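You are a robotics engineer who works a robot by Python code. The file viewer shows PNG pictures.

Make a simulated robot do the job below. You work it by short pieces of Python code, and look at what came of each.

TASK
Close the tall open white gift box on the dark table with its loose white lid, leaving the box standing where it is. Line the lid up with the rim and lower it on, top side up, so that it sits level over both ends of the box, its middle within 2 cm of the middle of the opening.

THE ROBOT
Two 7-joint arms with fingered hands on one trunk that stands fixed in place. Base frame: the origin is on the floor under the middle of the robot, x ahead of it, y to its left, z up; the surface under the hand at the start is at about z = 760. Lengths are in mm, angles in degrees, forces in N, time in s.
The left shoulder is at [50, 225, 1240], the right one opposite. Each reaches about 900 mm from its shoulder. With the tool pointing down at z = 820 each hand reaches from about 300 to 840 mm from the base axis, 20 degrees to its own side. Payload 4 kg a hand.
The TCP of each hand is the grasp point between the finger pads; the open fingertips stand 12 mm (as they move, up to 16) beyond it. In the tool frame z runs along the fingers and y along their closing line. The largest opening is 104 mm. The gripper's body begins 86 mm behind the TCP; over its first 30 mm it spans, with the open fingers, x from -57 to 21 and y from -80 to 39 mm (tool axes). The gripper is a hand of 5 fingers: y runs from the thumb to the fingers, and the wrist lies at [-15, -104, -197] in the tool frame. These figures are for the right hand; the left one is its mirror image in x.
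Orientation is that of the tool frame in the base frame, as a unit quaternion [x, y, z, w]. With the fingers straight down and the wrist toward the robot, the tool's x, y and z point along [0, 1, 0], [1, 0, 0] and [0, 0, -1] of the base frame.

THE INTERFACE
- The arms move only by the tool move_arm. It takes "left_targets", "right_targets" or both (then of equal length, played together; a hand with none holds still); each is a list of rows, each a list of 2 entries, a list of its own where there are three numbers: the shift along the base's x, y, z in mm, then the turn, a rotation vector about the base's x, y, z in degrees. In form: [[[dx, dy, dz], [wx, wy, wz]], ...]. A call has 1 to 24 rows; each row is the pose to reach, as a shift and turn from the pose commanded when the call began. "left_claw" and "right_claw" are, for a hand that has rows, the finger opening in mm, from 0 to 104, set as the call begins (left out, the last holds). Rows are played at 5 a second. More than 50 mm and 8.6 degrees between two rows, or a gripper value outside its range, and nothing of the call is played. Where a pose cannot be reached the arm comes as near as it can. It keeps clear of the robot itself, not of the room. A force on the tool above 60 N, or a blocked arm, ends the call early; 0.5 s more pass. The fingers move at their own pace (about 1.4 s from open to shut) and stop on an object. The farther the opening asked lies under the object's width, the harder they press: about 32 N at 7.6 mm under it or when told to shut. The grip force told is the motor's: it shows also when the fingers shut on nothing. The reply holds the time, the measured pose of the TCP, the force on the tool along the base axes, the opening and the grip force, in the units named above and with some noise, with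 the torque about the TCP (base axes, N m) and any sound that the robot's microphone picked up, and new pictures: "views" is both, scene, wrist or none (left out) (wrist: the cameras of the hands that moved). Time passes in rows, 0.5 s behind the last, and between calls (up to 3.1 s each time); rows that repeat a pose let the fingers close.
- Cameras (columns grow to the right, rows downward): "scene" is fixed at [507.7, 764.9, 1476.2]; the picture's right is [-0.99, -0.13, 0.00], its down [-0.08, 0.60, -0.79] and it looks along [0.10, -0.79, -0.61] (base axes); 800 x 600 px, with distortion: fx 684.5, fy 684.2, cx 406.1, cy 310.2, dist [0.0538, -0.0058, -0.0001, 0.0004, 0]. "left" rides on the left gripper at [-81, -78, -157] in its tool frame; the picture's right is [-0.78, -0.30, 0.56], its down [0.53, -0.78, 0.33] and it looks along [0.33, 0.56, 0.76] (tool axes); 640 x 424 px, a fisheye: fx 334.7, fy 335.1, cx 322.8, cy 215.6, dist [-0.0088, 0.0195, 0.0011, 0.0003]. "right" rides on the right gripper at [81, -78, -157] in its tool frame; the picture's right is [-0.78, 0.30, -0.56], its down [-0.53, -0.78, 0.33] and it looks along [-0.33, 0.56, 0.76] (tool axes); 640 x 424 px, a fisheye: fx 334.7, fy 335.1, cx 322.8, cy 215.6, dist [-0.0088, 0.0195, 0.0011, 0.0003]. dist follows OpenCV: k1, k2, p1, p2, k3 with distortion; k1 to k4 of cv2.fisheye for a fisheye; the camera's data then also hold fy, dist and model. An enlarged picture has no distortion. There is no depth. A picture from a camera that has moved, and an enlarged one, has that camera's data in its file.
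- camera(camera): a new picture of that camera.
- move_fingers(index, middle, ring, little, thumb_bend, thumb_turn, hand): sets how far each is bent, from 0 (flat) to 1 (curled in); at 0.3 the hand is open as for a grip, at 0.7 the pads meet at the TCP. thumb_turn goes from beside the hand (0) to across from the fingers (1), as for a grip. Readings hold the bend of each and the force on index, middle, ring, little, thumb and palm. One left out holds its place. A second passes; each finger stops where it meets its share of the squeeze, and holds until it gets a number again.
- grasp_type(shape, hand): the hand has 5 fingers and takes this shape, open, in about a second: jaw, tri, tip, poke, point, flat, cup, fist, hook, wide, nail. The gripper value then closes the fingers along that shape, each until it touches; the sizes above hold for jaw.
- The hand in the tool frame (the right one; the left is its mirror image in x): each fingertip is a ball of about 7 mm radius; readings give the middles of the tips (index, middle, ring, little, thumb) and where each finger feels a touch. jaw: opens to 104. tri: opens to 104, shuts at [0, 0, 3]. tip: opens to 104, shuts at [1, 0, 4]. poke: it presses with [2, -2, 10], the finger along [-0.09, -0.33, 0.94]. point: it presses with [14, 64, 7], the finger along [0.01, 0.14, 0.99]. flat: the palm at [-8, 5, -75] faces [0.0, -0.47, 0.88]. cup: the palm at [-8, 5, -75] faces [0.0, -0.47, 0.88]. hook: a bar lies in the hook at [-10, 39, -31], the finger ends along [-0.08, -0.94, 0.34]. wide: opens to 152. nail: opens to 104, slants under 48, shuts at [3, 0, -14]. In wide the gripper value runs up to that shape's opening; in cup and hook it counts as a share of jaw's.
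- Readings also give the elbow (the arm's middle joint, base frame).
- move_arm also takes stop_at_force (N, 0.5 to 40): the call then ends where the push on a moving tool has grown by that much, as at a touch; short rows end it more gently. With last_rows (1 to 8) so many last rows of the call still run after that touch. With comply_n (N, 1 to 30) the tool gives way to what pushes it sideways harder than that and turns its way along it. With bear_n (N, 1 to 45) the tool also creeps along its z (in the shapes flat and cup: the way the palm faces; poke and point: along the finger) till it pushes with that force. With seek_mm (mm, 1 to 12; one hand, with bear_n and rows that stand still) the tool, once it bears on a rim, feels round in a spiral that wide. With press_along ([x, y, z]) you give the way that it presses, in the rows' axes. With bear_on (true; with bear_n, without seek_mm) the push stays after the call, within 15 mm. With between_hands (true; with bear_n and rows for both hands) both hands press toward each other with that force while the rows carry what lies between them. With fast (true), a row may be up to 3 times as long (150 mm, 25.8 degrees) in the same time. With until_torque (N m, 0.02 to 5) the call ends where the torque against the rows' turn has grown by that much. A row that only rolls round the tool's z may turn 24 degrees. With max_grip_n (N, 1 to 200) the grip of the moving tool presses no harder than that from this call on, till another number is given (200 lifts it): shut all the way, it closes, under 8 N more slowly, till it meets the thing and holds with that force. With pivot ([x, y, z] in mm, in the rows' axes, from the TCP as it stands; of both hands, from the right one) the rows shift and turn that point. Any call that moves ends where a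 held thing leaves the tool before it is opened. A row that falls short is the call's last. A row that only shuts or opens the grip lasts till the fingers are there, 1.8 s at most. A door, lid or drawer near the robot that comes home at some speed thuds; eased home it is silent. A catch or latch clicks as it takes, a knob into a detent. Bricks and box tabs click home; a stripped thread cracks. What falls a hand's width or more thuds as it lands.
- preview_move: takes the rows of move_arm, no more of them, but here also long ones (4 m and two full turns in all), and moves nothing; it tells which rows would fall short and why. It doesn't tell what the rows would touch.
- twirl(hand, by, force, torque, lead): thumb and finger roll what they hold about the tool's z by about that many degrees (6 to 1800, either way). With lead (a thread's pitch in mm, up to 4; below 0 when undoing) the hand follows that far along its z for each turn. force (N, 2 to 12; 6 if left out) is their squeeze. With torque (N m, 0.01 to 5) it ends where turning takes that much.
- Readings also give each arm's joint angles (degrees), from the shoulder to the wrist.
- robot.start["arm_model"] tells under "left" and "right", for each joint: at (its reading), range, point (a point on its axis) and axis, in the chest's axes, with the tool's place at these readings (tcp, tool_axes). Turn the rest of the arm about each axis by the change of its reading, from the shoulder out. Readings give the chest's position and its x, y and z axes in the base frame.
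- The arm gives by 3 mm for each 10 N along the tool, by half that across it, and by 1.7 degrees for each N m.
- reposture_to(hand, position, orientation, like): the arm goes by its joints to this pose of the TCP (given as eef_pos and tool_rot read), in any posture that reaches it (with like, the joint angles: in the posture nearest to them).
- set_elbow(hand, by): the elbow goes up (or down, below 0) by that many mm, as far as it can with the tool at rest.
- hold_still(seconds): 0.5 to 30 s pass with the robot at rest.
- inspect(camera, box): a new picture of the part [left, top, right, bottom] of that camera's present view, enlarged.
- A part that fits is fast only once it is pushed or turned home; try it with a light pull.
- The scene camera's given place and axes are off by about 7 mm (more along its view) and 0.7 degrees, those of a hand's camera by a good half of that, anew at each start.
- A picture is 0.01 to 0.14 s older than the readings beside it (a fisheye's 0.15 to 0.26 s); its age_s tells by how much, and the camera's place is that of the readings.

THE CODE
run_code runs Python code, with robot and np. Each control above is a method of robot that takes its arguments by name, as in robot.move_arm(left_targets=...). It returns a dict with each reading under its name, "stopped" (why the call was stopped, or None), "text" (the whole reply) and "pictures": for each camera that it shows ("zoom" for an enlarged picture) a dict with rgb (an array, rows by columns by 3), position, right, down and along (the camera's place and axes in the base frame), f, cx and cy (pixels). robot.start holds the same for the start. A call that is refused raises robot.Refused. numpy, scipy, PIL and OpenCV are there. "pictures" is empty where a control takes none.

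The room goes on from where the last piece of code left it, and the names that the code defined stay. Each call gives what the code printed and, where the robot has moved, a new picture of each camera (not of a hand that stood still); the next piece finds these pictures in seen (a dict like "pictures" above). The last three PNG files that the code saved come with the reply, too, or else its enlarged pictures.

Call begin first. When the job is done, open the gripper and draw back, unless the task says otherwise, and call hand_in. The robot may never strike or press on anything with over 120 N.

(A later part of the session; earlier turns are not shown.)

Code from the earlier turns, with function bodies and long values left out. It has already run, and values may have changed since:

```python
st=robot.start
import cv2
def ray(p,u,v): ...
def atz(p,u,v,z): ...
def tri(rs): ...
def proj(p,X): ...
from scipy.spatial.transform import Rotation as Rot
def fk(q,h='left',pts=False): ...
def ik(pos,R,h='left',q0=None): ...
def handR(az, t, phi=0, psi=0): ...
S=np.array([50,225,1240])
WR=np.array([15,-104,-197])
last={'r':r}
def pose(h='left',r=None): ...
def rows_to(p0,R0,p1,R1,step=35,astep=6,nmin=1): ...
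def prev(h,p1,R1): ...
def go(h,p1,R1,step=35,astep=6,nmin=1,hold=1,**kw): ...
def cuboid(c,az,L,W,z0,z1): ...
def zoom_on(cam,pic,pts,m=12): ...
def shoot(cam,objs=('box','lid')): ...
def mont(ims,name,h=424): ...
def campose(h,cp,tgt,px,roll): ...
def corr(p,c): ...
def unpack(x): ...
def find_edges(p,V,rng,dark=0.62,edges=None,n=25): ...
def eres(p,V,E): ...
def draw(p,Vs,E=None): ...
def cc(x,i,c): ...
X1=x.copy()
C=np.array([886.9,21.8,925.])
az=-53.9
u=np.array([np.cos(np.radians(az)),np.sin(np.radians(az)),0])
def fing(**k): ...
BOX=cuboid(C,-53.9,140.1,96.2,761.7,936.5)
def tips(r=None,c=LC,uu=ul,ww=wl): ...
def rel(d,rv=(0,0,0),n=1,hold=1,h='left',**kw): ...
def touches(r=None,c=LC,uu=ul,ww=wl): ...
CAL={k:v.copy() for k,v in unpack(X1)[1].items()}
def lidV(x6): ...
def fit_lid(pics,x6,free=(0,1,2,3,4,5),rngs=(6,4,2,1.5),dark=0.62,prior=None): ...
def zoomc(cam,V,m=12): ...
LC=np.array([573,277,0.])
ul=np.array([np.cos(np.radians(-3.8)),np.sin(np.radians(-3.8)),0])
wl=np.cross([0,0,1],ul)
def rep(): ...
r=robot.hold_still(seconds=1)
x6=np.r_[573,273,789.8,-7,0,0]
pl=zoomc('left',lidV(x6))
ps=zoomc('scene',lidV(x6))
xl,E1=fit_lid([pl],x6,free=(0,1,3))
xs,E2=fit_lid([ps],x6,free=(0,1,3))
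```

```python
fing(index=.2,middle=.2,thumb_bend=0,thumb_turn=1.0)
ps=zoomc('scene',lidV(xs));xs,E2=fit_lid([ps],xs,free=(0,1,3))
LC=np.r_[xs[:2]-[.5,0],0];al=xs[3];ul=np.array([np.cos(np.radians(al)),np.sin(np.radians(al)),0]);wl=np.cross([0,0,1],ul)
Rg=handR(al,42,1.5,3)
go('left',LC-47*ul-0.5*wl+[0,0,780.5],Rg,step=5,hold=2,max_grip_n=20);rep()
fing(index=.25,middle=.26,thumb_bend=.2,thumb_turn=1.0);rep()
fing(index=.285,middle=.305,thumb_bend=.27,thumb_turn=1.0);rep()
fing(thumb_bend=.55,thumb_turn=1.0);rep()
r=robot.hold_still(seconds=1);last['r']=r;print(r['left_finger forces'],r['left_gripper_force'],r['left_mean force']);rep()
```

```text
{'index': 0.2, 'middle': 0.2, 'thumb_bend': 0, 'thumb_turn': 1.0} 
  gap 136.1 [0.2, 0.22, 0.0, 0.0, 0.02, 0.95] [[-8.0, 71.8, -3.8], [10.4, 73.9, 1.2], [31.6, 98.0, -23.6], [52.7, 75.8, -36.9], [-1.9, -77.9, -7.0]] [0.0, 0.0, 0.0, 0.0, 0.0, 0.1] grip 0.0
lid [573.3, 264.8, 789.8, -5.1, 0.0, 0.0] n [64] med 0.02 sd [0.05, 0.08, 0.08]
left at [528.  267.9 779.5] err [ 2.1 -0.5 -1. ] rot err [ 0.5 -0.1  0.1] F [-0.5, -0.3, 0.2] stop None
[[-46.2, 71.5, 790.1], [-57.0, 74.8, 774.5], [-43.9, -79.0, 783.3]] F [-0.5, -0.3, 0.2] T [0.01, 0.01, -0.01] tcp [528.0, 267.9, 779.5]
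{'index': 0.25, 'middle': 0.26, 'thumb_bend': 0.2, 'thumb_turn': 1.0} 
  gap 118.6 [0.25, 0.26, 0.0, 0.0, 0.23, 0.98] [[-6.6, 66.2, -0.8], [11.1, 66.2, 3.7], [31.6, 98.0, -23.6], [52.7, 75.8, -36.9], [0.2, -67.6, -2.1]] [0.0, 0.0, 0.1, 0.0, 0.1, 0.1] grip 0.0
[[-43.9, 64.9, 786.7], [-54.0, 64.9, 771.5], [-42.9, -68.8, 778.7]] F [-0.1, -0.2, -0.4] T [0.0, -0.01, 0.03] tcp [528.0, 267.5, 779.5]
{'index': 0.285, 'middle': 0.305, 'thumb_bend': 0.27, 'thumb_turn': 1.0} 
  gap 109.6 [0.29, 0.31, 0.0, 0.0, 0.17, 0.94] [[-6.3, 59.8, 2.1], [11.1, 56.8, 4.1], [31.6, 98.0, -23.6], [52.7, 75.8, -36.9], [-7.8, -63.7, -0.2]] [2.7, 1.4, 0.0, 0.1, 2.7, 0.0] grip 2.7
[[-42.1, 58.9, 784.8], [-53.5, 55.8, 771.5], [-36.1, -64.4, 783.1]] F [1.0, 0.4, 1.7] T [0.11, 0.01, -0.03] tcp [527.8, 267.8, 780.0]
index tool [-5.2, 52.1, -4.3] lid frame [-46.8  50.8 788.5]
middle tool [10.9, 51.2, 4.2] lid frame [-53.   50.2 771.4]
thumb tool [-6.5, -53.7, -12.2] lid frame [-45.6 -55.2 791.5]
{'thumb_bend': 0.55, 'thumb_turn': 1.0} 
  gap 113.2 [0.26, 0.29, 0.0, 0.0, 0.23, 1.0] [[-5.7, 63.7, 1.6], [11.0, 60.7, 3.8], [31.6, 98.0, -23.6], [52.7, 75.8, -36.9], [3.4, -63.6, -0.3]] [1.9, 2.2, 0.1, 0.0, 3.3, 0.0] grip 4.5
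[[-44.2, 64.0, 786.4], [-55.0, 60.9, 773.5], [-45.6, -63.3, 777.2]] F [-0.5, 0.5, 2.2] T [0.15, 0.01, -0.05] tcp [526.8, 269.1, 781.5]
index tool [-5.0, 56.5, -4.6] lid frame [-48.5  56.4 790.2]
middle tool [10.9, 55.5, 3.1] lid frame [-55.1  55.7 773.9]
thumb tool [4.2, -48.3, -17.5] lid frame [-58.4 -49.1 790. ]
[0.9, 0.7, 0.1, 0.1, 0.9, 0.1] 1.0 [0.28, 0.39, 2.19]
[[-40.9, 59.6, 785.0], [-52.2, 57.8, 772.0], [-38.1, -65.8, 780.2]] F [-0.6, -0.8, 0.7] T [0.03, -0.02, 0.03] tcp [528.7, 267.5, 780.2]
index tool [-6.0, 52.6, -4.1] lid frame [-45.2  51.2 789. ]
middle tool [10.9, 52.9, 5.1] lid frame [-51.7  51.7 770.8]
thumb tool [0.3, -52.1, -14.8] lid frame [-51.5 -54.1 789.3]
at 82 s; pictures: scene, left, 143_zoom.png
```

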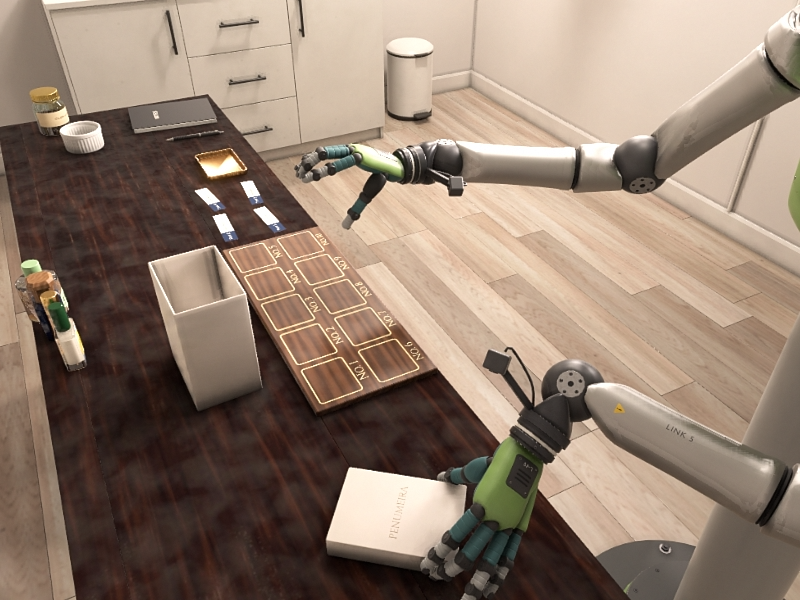

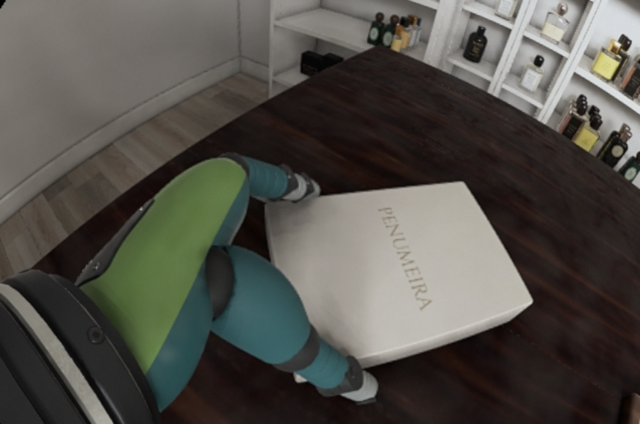

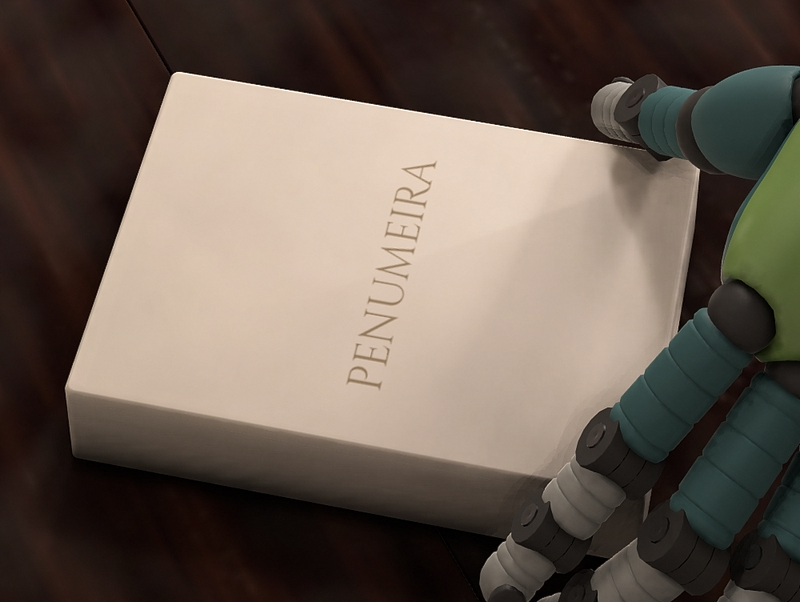

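```python
fing(index=.2,middle=.2,thumb_bend=0,thumb_turn=1.0)
r=rel([0,0,25],n=3)
r=robot.grasp_type(shape='wide',hand='left');last['r']=r
r=rel([0,0,0],n=1,hold=3,left_claw=130)
ps=zoomc('scene',lidV(xs));xs,E2=fit_lid([ps],xs,free=(0,1,3))
pl=zoomc('left',lidV(xs));xl,E1=fit_lid([pl],xs,free=(0,1,3))
LC=np.r_[(xs[:2]+xl[:2])/2,0];al=xs[3];ul=np.array([np.cos(np.radians(al)),np.sin(np.radians(al)),0]);wl=np.cross([0,0,1],ul)
Rg=handR(al,38,2,0)
print('wrist distance at the seat',np.linalg.norm(np.r_[C[:2],933]-48*u+handR(az,38,2)@WR-S))
go('left',LC-48*ul+[0,0,805],Rg,step=5,astep=2,hold=2)
go('left',LC-48*ul+[0,0,784.5],Rg,step=4,hold=2,stop_at_force=3)
print(tips(None,LC,ul,wl))
```

```text
{'index': 0.2, 'middle': 0.2, 'thumb_bend': 0, 'thumb_turn': 1.0} 
  gap 135.4 [0.21, 0.2, 0.0, 0.0, 0.03, 0.95] [[-8.8, 73.2, -4.0], [11.0, 76.2, 0.3], [31.6, 98.0, -23.6], [52.7, 75.8, -36.9], [-3.1, -77.9, -6.9]] [0.1, 0.0, 0.0, 0.0, 0.0, 0.1] grip 0.0
at [528.4, 269.7, 806.5] F [-0.4, 1.3, -0.3] None T [0.01, -0.02, 0.02] ff [0.0, 0.1, 0.0, 0.0, 0.1, 0.0] stop None
at [528.4, 269.7, 806.3] F [0.7, 0.3, 0.8] [-0.05, 0.11, 0.02] T [-0.01, 0.04, -0.01] ff [0.0, 0.0, 0.0, 0.0, 0.1, 0.0] stop None
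lid [574.2, 261.5, 789.8, -4.5, 0.0, 0.0] n [60] med 0.02 sd [0.05, 0.07, 0.08]
lid [574.9, 261.1, 789.8, -4.4, 0.0, 0.0] n [78] med 0.17 sd [0.08, 0.07, 0.09]
wrist distance at the seat 673.8595166604446
left at [527.3 263.2 803.6] err [ 0.6 -1.8 -1.4] rot err [ 0.1 -0.  -0.2] F [-0.6, -0.8, 0.1] stop None
left at [525.9 265.  785.7] err [-0.8 -0.   1.2] rot err [-0.3 -0.1  0.2] F [0.3, 0.7, 0.0] stop None
[[ -48.2   70.5  796.2]
 [ -59.5   71.3  784.1]
 [ -75.7   72.   777.4]
 [-100.9   69.4  783.6]
 [ -52.3  -73.6  788.9]]
at 89 s; pictures: scene, left, 155_zoom.png, 157_zoom.png
```

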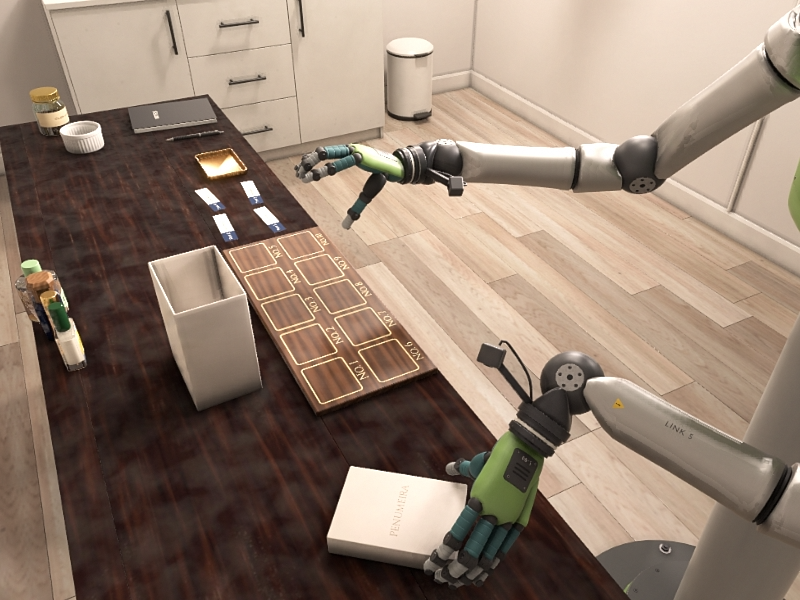

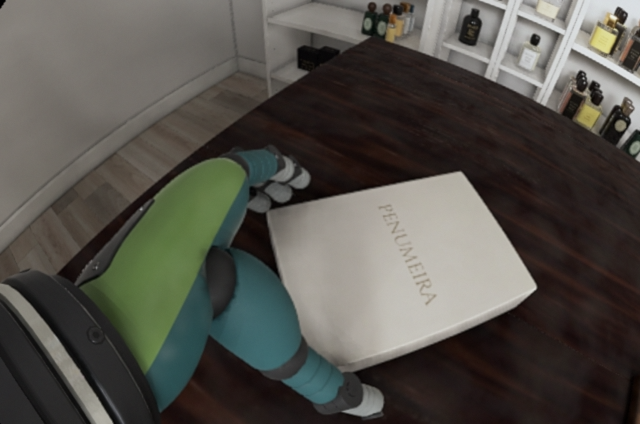

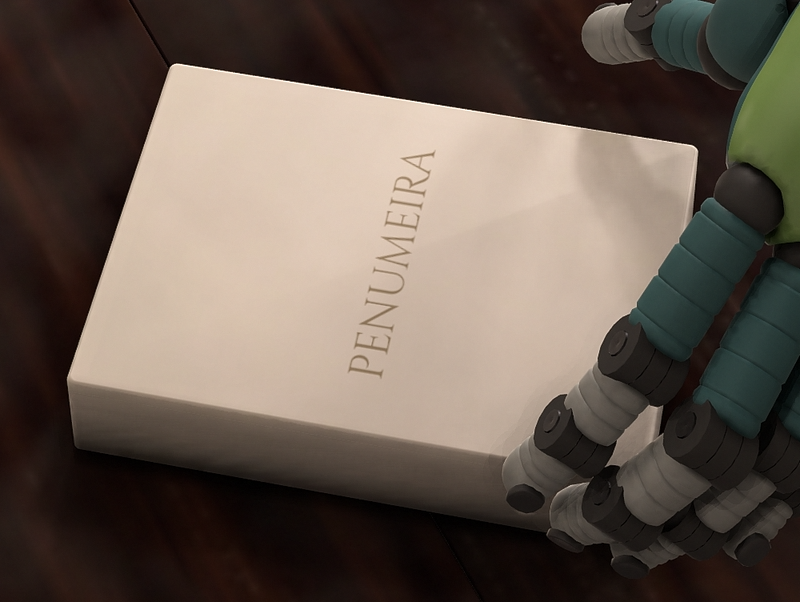

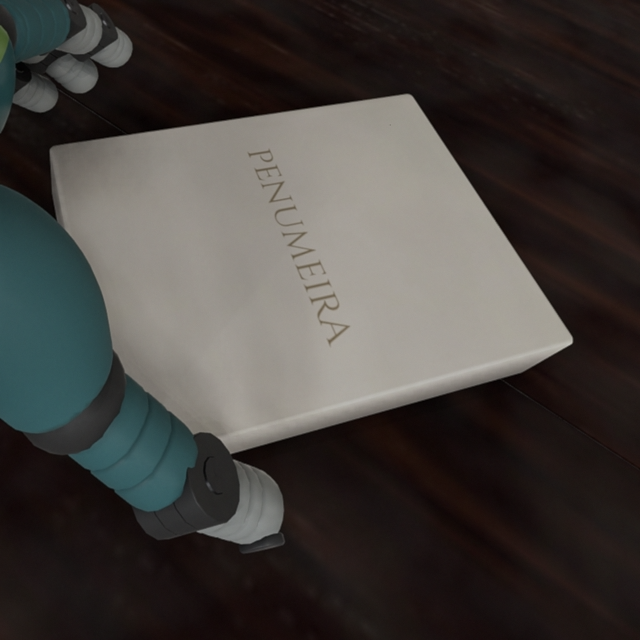

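```python
def rep():
    r=last['r'];print(tips(r,LC,ul,wl).round(1).tolist(),'gap',r['left_finger_gap'],'grip',r['left_gripper_force']);touches(r,LC,ul,wl)
r=rel([1.5,0,-1.2],n=1,hold=4,left_claw=114,max_grip_n=16);rep()
r=rel([0,0,0],n=1,hold=6,left_claw=96,max_grip_n=16);rep()
r=robot.hold_still(seconds=1);last['r']=r;print(r['left_finger forces'],r['left_mean force']);rep()
```

```text
at [527.6, 264.7, 785.7] F [0.4, 0.3, 1.2] [-0.23, 0.02, -0.02] T [0.03, -0.02, -0.04] ff [0.0, 0.0, 0.1, 0.1, 0.0, 0.0] stop None
[[-41.7, 61.8, 790.7], [-54.1, 62.9, 779.1], [-69.4, 65.3, 772.1], [-94.4, 61.8, 778.8], [-46.6, -62.2, 783.2]] gap 112.8 grip 0.1
at [526.3, 266.0, 785.6] F [0.0, 0.9, 2.8] [-0.08, -0.06, 2.19] T [-0.04, 0.01, -0.02] ff [8.4, 4.7, 3.0, 0.0, 15.8, 0.0] stop None
[[-42.9, 60.7, 789.8], [-55.5, 60.3, 777.7], [-69.7, 60.5, 770.8], [-92.7, 55.3, 774.0], [-46.5, -57.6, 782.8]] gap 105.4 grip 16.1
index tool [-5.1, 55.0, 1.4] lid frame [-43.8  55.9 789.2]
middle tool [10.9, 55.4, 4.2] lid frame [-54.6  56.6 777.1]
ring tool [27.4, 54.3, -2.3] lid frame [-71.6  55.6 772. ]
thumb tool [-1.2, -51.5, -6.2] lid frame [-51.2 -50.7 789.8]
[8.4, 4.6, 3.3, 0.0, 16.2, 0.0] [0.18, 0.58, 2.67]
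[[-42.9, 60.8, 789.7], [-55.5, 60.4, 777.7], [-69.7, 60.6, 770.7], [-92.7, 55.3, 774.0], [-46.2, -58.4, 783.2]] gap 105.4 grip 16.7
index tool [-4.3, 54.7, 0.4] lid frame [-45.   55.7 789.4]
middle tool [10.2, 55.3, 4.2] lid frame [-54.1  56.5 777.5]
ring tool [26.9, 54.8, -2.3] lid frame [-71.3  56.1 772.3]
thumb tool [0.0, -51.3, -7.3] lid frame [-52.6 -50.4 789.9]
at 94 s; pictures: scene, left
```

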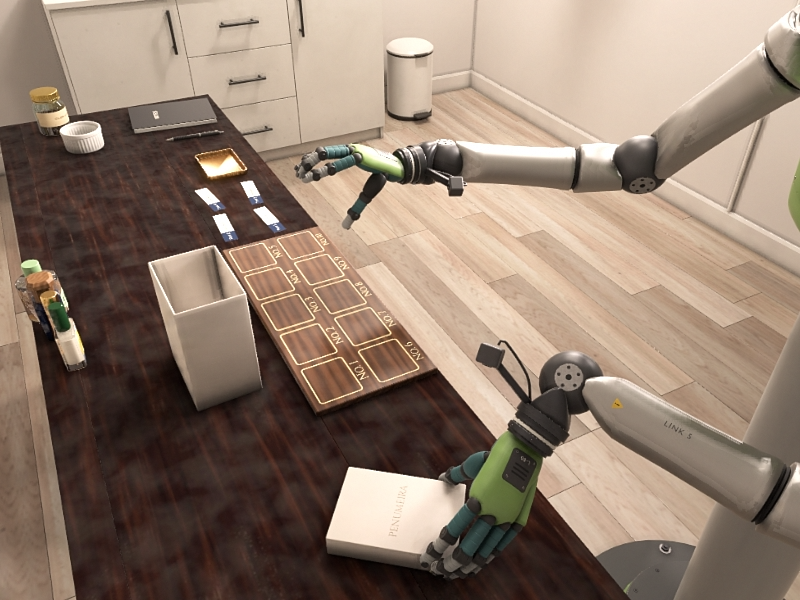

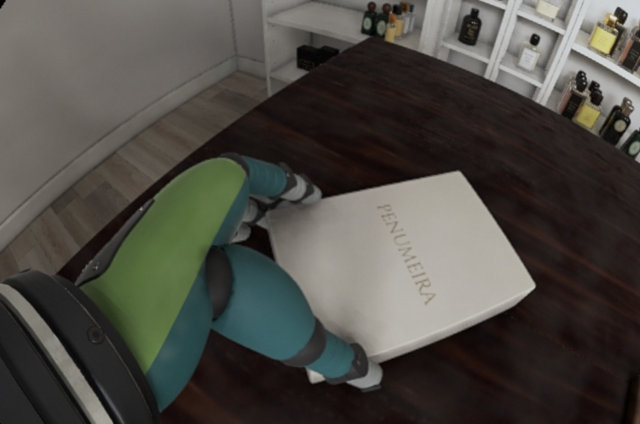

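```python
BOXL=[240,150,560,410]
def inhand():
    return corr(robot.inspect(camera='left',box=BOXL)['pictures']['zoom'],CAL['left'])
h0=inhand();x0,E0=fit_lid([h0],np.r_[574.5,263,789.8,-4.5,0,0],free=(0,1,3))
r=rel([0,0,12],n=6,hold=3);rep()
h1=inhand()
r=robot.hold_still(seconds=4);last['r']=r;print(r['left_finger forces'],r['left_mean force']);rep()
h2=inhand()
x1,E1=fit_lid([h1],x0+[0,0,10,0,0,0]);x2,E2=fit_lid([h2],x1)
ps=zoomc('scene',lidV(x2));x3,E3=fit_lid([ps],x2)
mont([draw(h0,[lidV(x0)],E0[0]),draw(h1,[lidV(x1)],E1[0]),draw(h2,[lidV(x2)],E2[0])],'m.png',520)
mont([draw(ps,[lidV(x3)],E3[0])],'m2.png',600)
```

```text
lid [575.8, 262.8, 789.8, -3.8, 0.0, 0.0] n [66] med 0.15 sd [0.09, 0.07, 0.12]
at [527.5, 265.9, 796.2] F [0.1, 0.8, -0.5] [-0.43, -0.25, -0.48] T [0.0, 0.03, 0.01] ff [7.9, 4.3, 2.7, 0.1, 15.1, 0.0] stop None
[[-41.7, 59.3, 799.7], [-54.4, 60.4, 788.4], [-68.5, 60.5, 781.5], [-91.5, 55.3, 784.8], [-45.3, -56.9, 793.2]] gap 100.6 grip 15.7
index tool [-5.3, 55.0, 0.4] lid frame [-43.1  55.8 800.8]
middle tool [11.1, 53.8, 3.5] lid frame [-54.1  55.  788.2]
ring tool [27.0, 54.6, -1.2] lid frame [-69.5  55.9 782.1]
thumb tool [1.0, -51.0, -6.2] lid frame [-51.7 -50.2 798.9]
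[7.0, 4.3, 2.7, 0.0, 14.0, 0.0] [-0.04, 0.0, -0.35]
[[-41.7, 59.2, 799.7], [-54.1, 60.2, 787.6], [-68.5, 60.4, 781.5], [-91.5, 55.2, 784.8], [-46.6, -58.2, 793.0]] gap 105.3 grip 16.2
index tool [-4.3, 54.8, 1.3] lid frame [-43.3  55.6 799.5]
middle tool [10.9, 53.5, 3.9] lid frame [-53.7  54.6 788. ]
ring tool [27.9, 53.8, -1.2] lid frame [-70.2  55.  781.6]
thumb tool [1.7, -52.1, -5.9] lid frame [-52.  -51.4 798.2]
lid [574.7, 261.2, 797.9, -4.6, 1.1, 0.7] n [65] med 0.02 sd [0.23, 0.11, 0.18, 0.11, 0.23, 0.19]
lid [574.7, 260.8, 798.4, -4.5, 0.3, 0.6] n [67] med 0.01 sd [0.22, 0.11, 0.17, 0.12, 0.24, 0.19]
lid [575.5, 260.6, 799.5, -4.4, 0.1, 1.5] n [60] med 0.01 sd [0.16, 0.5, 0.59, 0.13, 0.24, 0.49]
at 99 s; pictures: scene, left, m.png, m2.png
```

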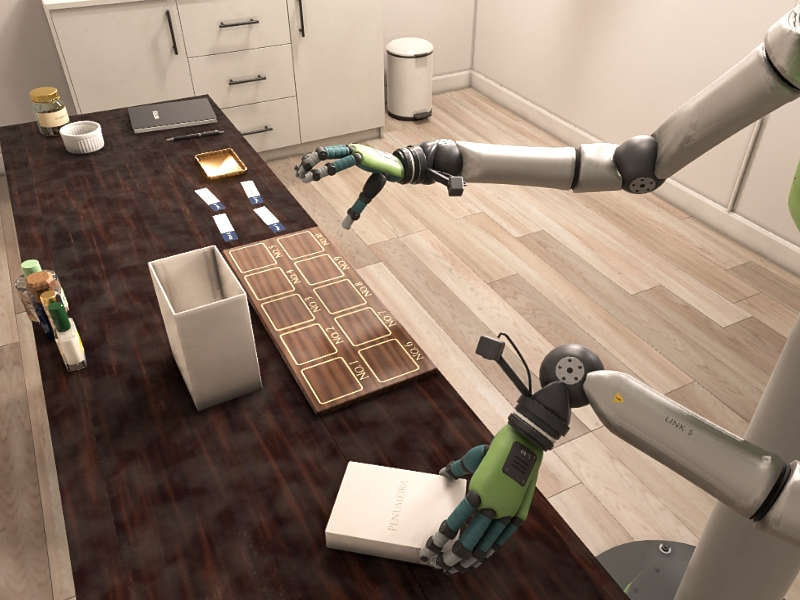

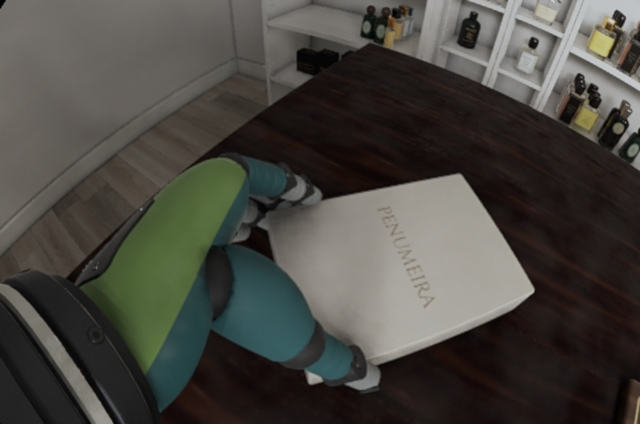

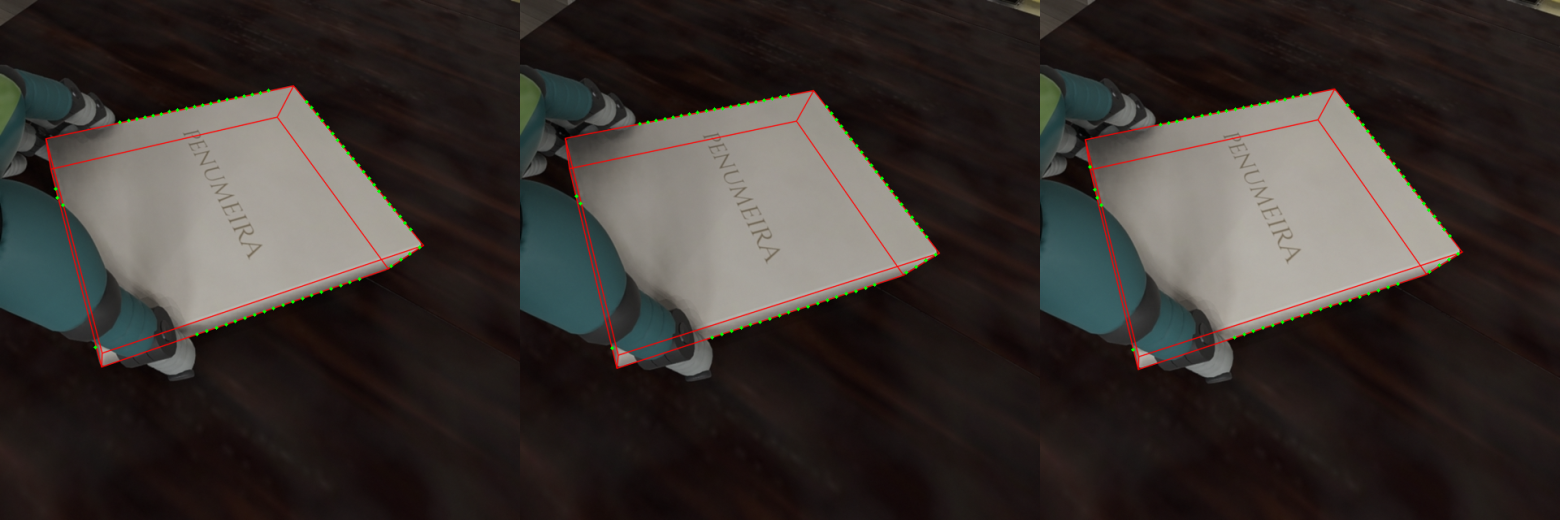

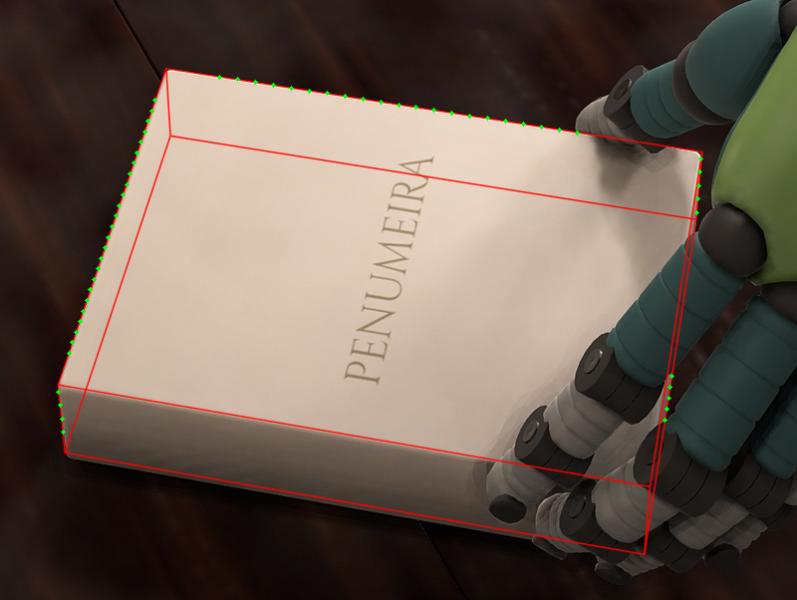

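```python
def RL(x6): return Rot.from_euler('ZYX',x6[3:6],degrees=True).as_matrix()
def set_grasp(x6):
    global Gp,GR
    p,R=pose('left');Gp=R.T@(x6[:3]-p);GR=R.T@RL(x6);print('lid in tool',Gp,Rot.from_matrix(GR).as_rotvec(degrees=True))
def lid_now():
    p,R=pose('left');return np.r_[p+R@Gp,Rot.from_matrix(R@GR).as_euler('ZYX',degrees=True)]
def tool_for(x6):
    x6=np.array(x6,float);R=RL(x6)@GR.T;return x6[:3]-R@Gp,R
set_grasp(x2)
for tgt in ([886.9,21.8,990,-53.9,0,0],[886.9,21.8,939,-53.9,0,0]):
    p1,R1=tool_for(tgt);print(p1,np.linalg.norm(p1+R1@WR-S),prev('left',p1,R1))
go('left',*tool_for([590,255,930,-8,0,0]),step=10,astep=2);print(last['r']['left_finger forces'])
go('left',*tool_for([740,150,1020,-38,0,0]),step=11,astep=2,hold=2);print(last['r']['left_finger forces'])
h1=inhand();x1,E1=fit_lid([h1],lid_now());print(lid_now())
mont([draw(h1,[lidV(x1)],E1[0])],'m.png',640)
```

```text
lid in tool [-38.7  -1.4  27.5] [  -0.1 -141.7   -1.4]
[860.   60.8 987.6] 664.6816607017228 every row is in reach
left fingertips at the last pose, as now bent (base frame): [[911.0, 91.0, 992.0], [904.0, 101.0, 979.0], [895.0, 113.0, 973.0], [877.0, 129.0, 976.0], [813.0, 25.0, 985.0]]
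[860.   60.8 936.6] 674.9310384901449 every row is in reach
left fingertips at the last pose, as now bent (base frame): [[911.0, 91.0, 941.0], [904.0, 101.0, 928.0], [895.0, 113.0, 922.0], [877.0, 129.0, 925.0], [813.0, 25.0, 934.0]]
left at [542.7 261.8 928.4] err [-0.5 -1.   0.8] rot err [ 0.3 -0.1  0. ] F [-0.1, 0.4, -0.9] stop None
[7.8, 5.0, 1.7, 0.0, 14.3, 0.0]
left at [ 681.6  193.1 1005.3] err [-21.8  12.9 -12.3] rot err [0.3 0.1 3.9] F [0.4, 0.0, -0.1] stop stopped in row 18 (left hand): the held thing left the tool; the commanded pose is now the measured one
[0.0, 0.0, 0.0, 0.0, 0.0, 0.1]
lid [724.2, 167.5, 1012.5, -21.2, 10.5, 1.9] n [24] med 0.06 sd [1.0, 5.08, 4.81, 0.29, 2.54, 10.29]
[ 720.2  165.5 1007.5  -34.1    0.2    0.2]
at 107 s; pictures: scene, left, m.png
```

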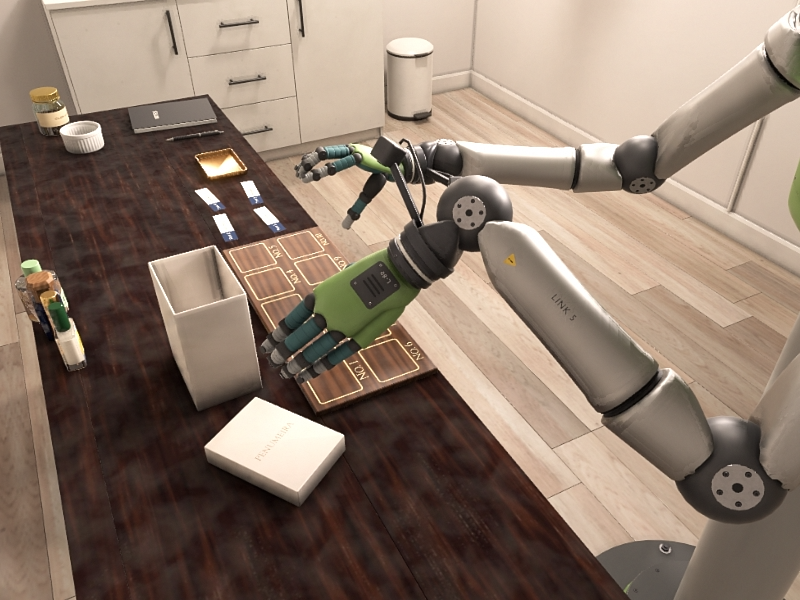

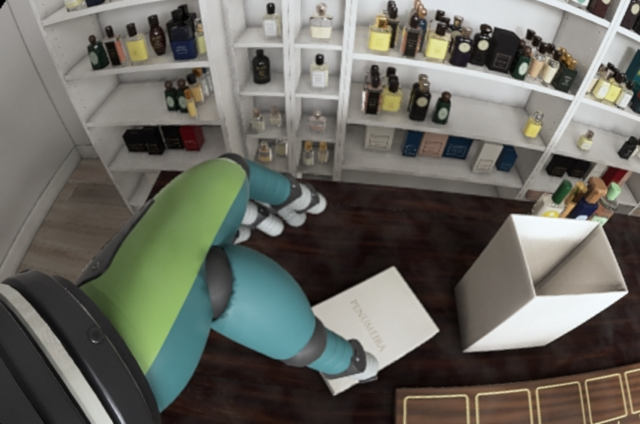

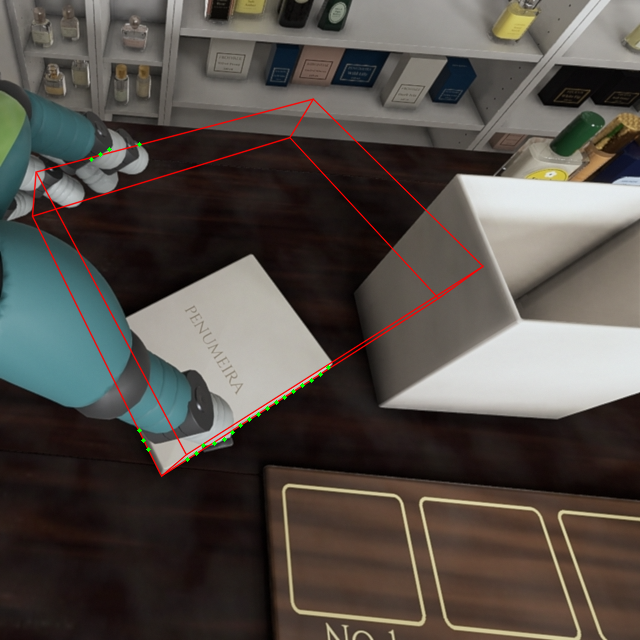

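```python
print(last['r']['text'])
sc=robot.camera(camera='scene')['pictures']['scene'];scc=corr(sc,CAL['scene'])
cs=[atz(scc,*q,789.8) for q in [(255,397),(345,435),(300,490),(205,448)]];print(cs)
cen=np.mean(cs,0);d=cs[0]-cs[1]+cs[3]-cs[2];a0=np.degrees(np.arctan2(d[1],d[0]));print(cen,a0,np.linalg.norm(cs[0]-cs[1]),np.linalg.norm(cs[1]-cs[2]))
x6=np.r_[cen,a0,0,0]
ps=zoomc('scene',lidV(x6));xs,E2=fit_lid([ps],x6,free=(0,1,3))
pb=zoomc('scene',BOX)
dif=np.abs(cv2.GaussianBlur(sc['rgb'],(3,3),0).astype(int)-cv2.GaussianBlur(st['pictures']['scene']['rgb'],(3,3),0).astype(int)).clip(0,85).astype(np.uint8)*3
mont([draw(ps,[lidV(xs)],E2[0]),draw(pb,[unpack(X1)[0]['box']])],'m.png',600);mont([dif],'m2.png',600)
```

```text
time: 106.7
left_eef_pos: [681.6, 193.1, 1005.3]
left_tool_rot: [0.278, 0.903, -0.085, 0.315]
left_ft_force: [0.4, 0.0, -0.1]
left_ft_torque: [-0.03, 0.01, 0.01]
left_finger_gap: 95.7
left_gripper_force: 0.0
left_shape: wide
left_bend: [0.33, 0.33, 0.33, 0.34, 0.35, 0.98]
left_finger forces: [0.0, 0.0, 0.0, 0.0, 0.0, 0.1]
left_fingertips: [[-6.0, 55.1, 4.0], [11.3, 55.2, 4.5], [27.7, 56.3, -0.2], [42.6, 53.0, -17.0], [0.0, -56.8, 2.2]]
left_joint angles: [36.6, 17.4, -25.3, 99.1, -2.9, -85.3, 91.5]
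left_elbow: [265.8, 321.5, 978.7]
right_eef_pos: [749.0, -203.4, 941.9]
right_tool_rot: [0.425, 0.766, 0.43, 0.22]
right_ft_force: [-0.2, 0.6, 0.4]
right_ft_torque: [0.01, 0.02, 0.0]
right_finger_gap: 103.6
right_gripper_force: 0.1
right_shape: jaw
right_bend: [0.3, 0.3, 0.3, 0.3, 0.3, 0.97]
right_finger forces: [0.0, 0.0, 0.1, 0.0, 0.1, 0.0]
right_fingertips: [[6.4, 57.7, 2.6], [-10.8, 58.4, 3.9], [-28.0, 59.1, 0.0], [-43.1, 56.7, -19.6], [0.1, -59.4, 1.2]]
right_joint angles: [31.6, 19.4, -12.2, 62.3, 119.5, -31.6, -93.2]
right_elbow: [238.7, -334.6, 967.4]
left joints allow a turn about the tool's z of: [90.0, -90.0]
chest position: [0.6, 0.4, 1239.9]
chest axes: [[1.0, 0.0, -0.0001], [0.0, 1.0, 0.0001], [0.0001, -0.0001, 1.0]]
heard: thud
stopped in row 18 (left hand): the held thing left the tool; the commanded pose is now the measured one
[array([800.3,  96.9, 789.8]), array([660.9, 152.5, 789.8]), array([699.1, 246.7, 789.8]), array([837.5, 195.1, 789.8])]
[749.5 172.8 789.8] -21.11543120851278 150.12530134328338 101.68149722143787
lid [750.8, 173.2, 789.8, -22.2, 0.0, 0.0] n [57] med 0.02 sd [0.08, 0.07, 0.1]
at 107 s; pictures: m.png, m2.png
```

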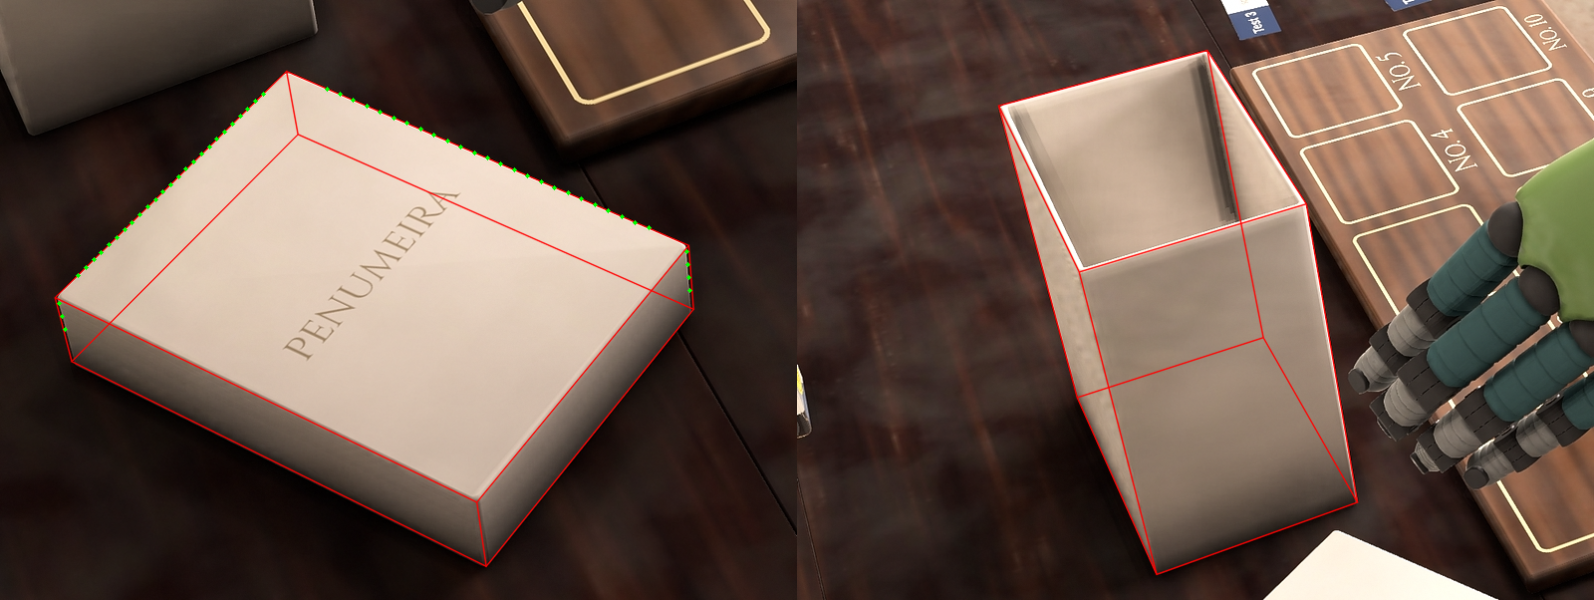

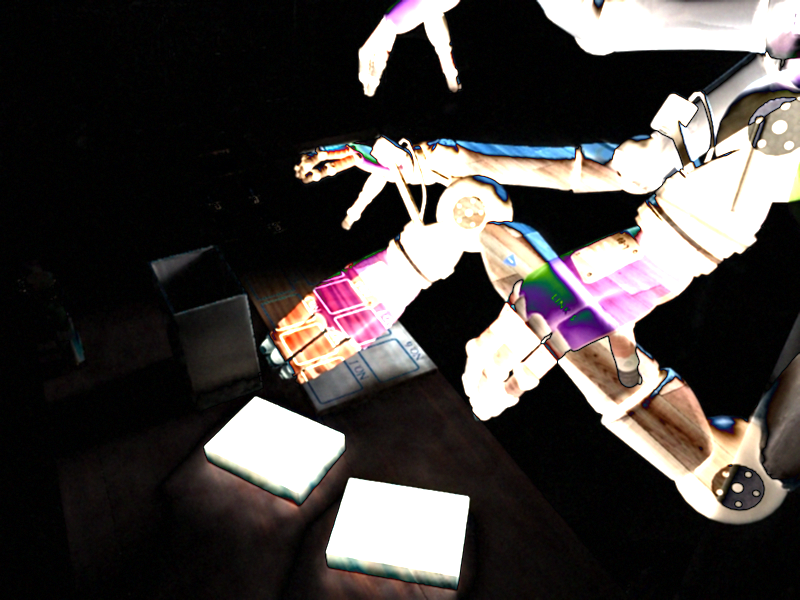

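```python
LC=np.r_[xs[:2],0];al=xs[3];ul=np.array([np.cos(np.radians(al)),np.sin(np.radians(al)),0]);wl=np.cross([0,0,1],ul)
s0=corr(st['pictures']['scene'],CAL['scene'])
for n,q,z in (('board corner',(317,411),774),('board near corner',(437,368),774),('board corner bottom',(318,416),761),('edge',(627,597),761),('edge',(480,420),761)):
    P=atz(s0,*q,z);print(n,P,'lid frame',round((P-LC)@ul),round((P-LC)@wl))
TC=np.array([[-6,58.5,3],[11,60,4],[28,61,0],[43,57,-19],[0,-60.5,1.5]])
for t,s,phi in ((38,47,2),(35,48,5),(35,48,7),(37,46,5),(33,50,6),(36,47,6)):
    R1=handR(0,t,phi);T=TC@R1.T
    print(t,s,phi,'reach',round(np.linalg.norm(np.r_[C[:2],926]-s*u+handR(az,t,phi)@WR-S),1),'u',(T[:,0]-s).round(1),'z',T[:,2].round(1))
```

```text
board corner [712.   98.7 774. ] lid frame -8 -84
board near corner [550.3 -11.2 774. ] lid frame -116 -247
board corner bottom [712.2  95.9 761. ] lid frame -6 -86
edge [313.6 322.4 761. ] lid frame -461 -27
edge [481.7  76.5 761. ] lid frame -213 -191
38 47 2 reach 676.3 u [-40.4 -53.2 -69.1 -92.6 -46.1] z [  3.4  -7.8 -15.1  -9.5  -3.3]
35 48 5 reach 675.8 u [-41.4 -54.7 -70.9 -94.1 -47.1] z [  6.1  -4.3 -10.7  -4.1  -6.5]
35 48 7 reach 673.7 u [-41.4 -54.7 -70.9 -94.1 -47.1] z [ 8.1 -2.2 -8.5 -2.1 -8.6]
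37 46 5 reach 674.8 u [-39.4 -52.4 -68.4 -91.8 -45.1] z [  6.3  -4.5 -11.5  -5.7  -6.5]
33 50 6 reach 675.8 u [-43.3 -57.  -73.5 -96.4 -49.2] z [ 6.9 -3.  -8.8 -1.5 -7.6]
36 47 6 reach 674.2 u [-40.4 -53.5 -69.7 -93.  -46.1] z [  7.2  -3.4 -10.   -3.9  -7.5]
at 107 s; pictures: none, as the robot has not moved
```

```python
Rg=handR(al,37,5,0)
go('left',LC-46*ul+[0,0,830],Rg,step=15,astep=3,hold=2,left_claw=132)
pl=zoomc('left',lidV(xs));xl,E1=fit_lid([pl],xs,free=(0,1,3))
LC=np.r_[(xs[:2]+xl[:2])/2,0]
go('left',LC-46*ul+[0,0,800],Rg,step=8,hold=2)
go('left',LC-46*ul+[0,0,777.5],Rg,step=3,hold=2,stop_at_force=3)
rep()
zs=robot.inspect(camera='scene',box=[190,360,400,520])
```

```text
left at [707.9 190.1 828.3] err [-0.3 -0.5 -1.7] rot err [-0.3  0.1 -0.1] F [0.1, -0.4, 0.7] stop None
lid [752.2, 173.4, 789.8, -22.0, 0.0, 0.0] n [76] med 0.23 sd [0.09, 0.11, 0.13]
left at [709.7 189.6 801.1] err [ 0.8 -1.1  1.1] rot err [ 0.2  0.2 -0. ] F [-0.4, 0.3, -0.4] stop None
left at [707.2 191.7 776.6] err [-1.7  1.  -0.9] rot err [-0.2 -0.2  0.3] F [0.4, 0.5, -0.3] stop None
[[-47.9, 70.9, 791.7], [-59.7, 73.5, 779.7], [-75.7, 74.1, 773.1], [-99.5, 69.3, 779.0], [-51.9, -74.0, 776.6]] gap 132.4 grip 0.1
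at 113 s; pictures: scene, left, 186_zoom.png, 189_zoom.png
```

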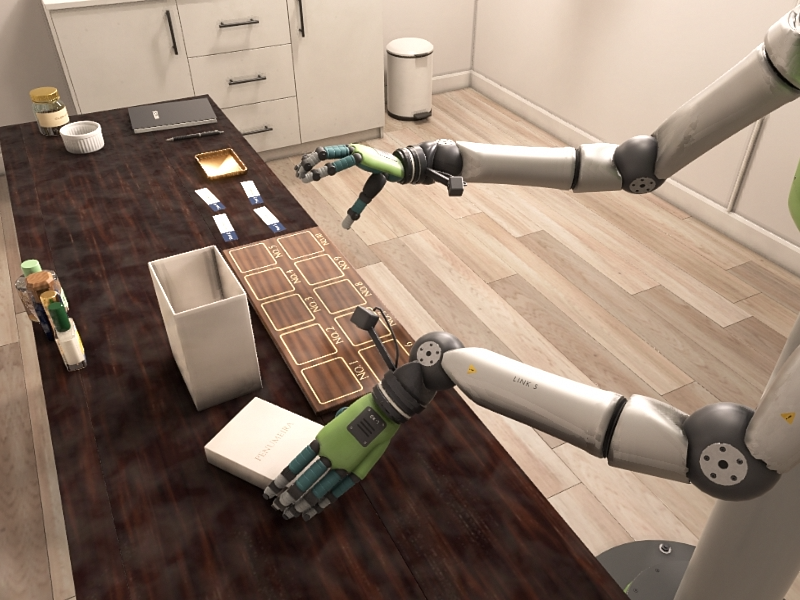

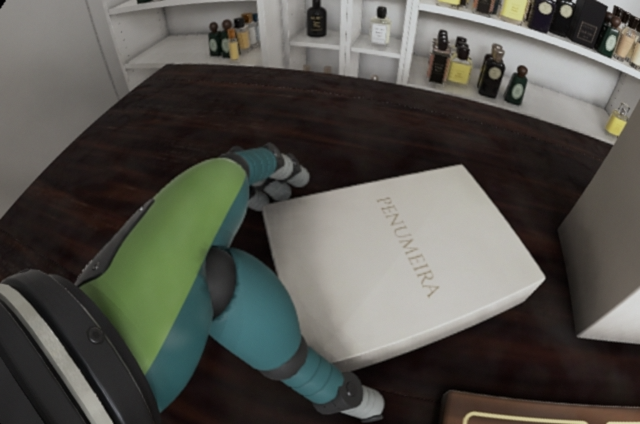

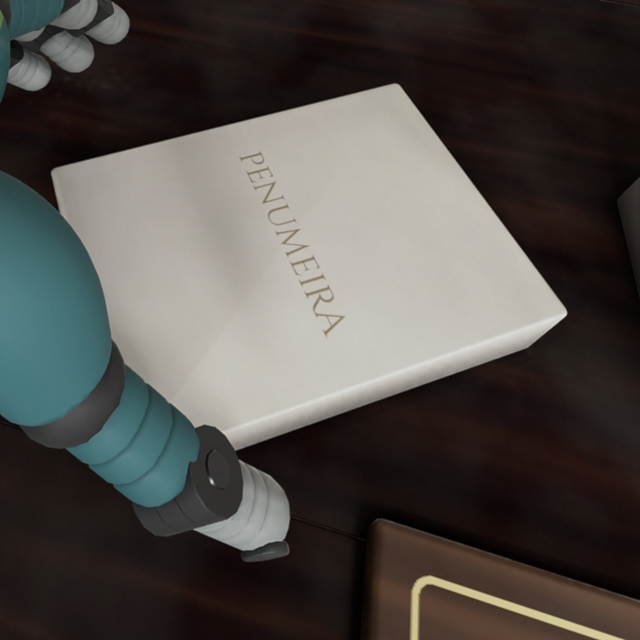

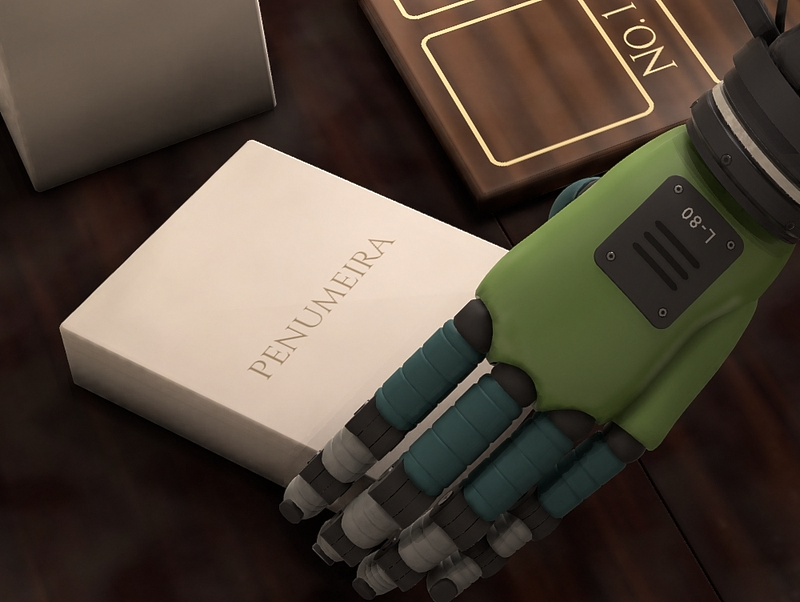

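```python
r=rel(1.5*ul,n=1,hold=4,left_claw=116,max_grip_n=12);rep()
r=rel([0,0,0],n=1,hold=6,left_claw=96,max_grip_n=12);rep()
r=robot.hold_still(seconds=1);last['r']=r;print(r['left_finger forces'],r['left_mean force'],r['left_bend']);rep()
h0=inhand();x0,E0=fit_lid([h0],xl)
mont([draw(h0,[lidV(x0)],E0[0])],'m.png',640)
```

```text
at [710.0, 191.5, 776.7] F [0.2, 0.5, 0.0] [-0.07, -0.02, -0.05] T [0.02, 0.0, 0.01] ff [0.0, 0.0, 0.0, 0.0, 0.1, 0.0] stop None
[[-41.6, 66.1, 786.5], [-53.5, 67.2, 774.8], [-69.8, 68.0, 768.0], [-92.0, 62.2, 773.9], [-45.4, -63.8, 771.2]] gap 115.0 grip 0.0
at [708.0, 190.6, 778.2] F [-1.2, -0.1, 3.8] [-0.41, -0.1, 2.39] T [0.15, -0.14, 0.06] ff [11.5, 3.6, 2.5, 0.0, 16.6, 0.1] stop None
[[-40.6, 61.2, 788.0], [-54.0, 59.9, 774.3], [-68.7, 59.2, 767.2], [-92.2, 54.2, 770.5], [-45.6, -62.3, 771.9]] gap 105.8 grip 12.4
index tool [-5.9, 56.6, -2.6] lid frame [-44.   55.4 789. ]
middle tool [10.5, 55.2, 3.1] lid frame [-53.6  55.3 774.5]
ring tool [26.3, 54.1, -4.2] lid frame [-70.5  54.4 770.6]
thumb tool [0.0, -48.9, -20.4] lid frame [-58.9 -50.7 789.8]
[11.4, 3.5, 2.6, 0.0, 16.5, 0.1] [-0.42, 0.06, 3.67] [0.27, 0.3, 0.3, 0.35, 0.35, 0.97]
[[-40.6, 61.1, 788.0], [-54.0, 59.8, 774.3], [-68.6, 59.1, 767.2], [-92.1, 54.1, 770.5], [-45.2, -60.8, 771.8]] gap 98.0 grip 11.6
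index tool [-5.6, 55.9, -2.8] lid frame [-44.3  54.6 788.9]
middle tool [10.5, 54.1, 2.7] lid frame [-53.8  54.1 774.7]
ring tool [27.0, 55.1, -3.9] lid frame [-70.9  55.4 770. ]
thumb tool [-0.2, -49.2, -20.1] lid frame [-58.5 -51.1 789.7]
lid [751.5, 173.0, 788.4, -22.6, 0.2, 0.3] n [68] med 0.04 sd [0.28, 0.17, 0.18, 0.17, 0.26, 0.2]
at 117 s; pictures: scene, left, m.png
```

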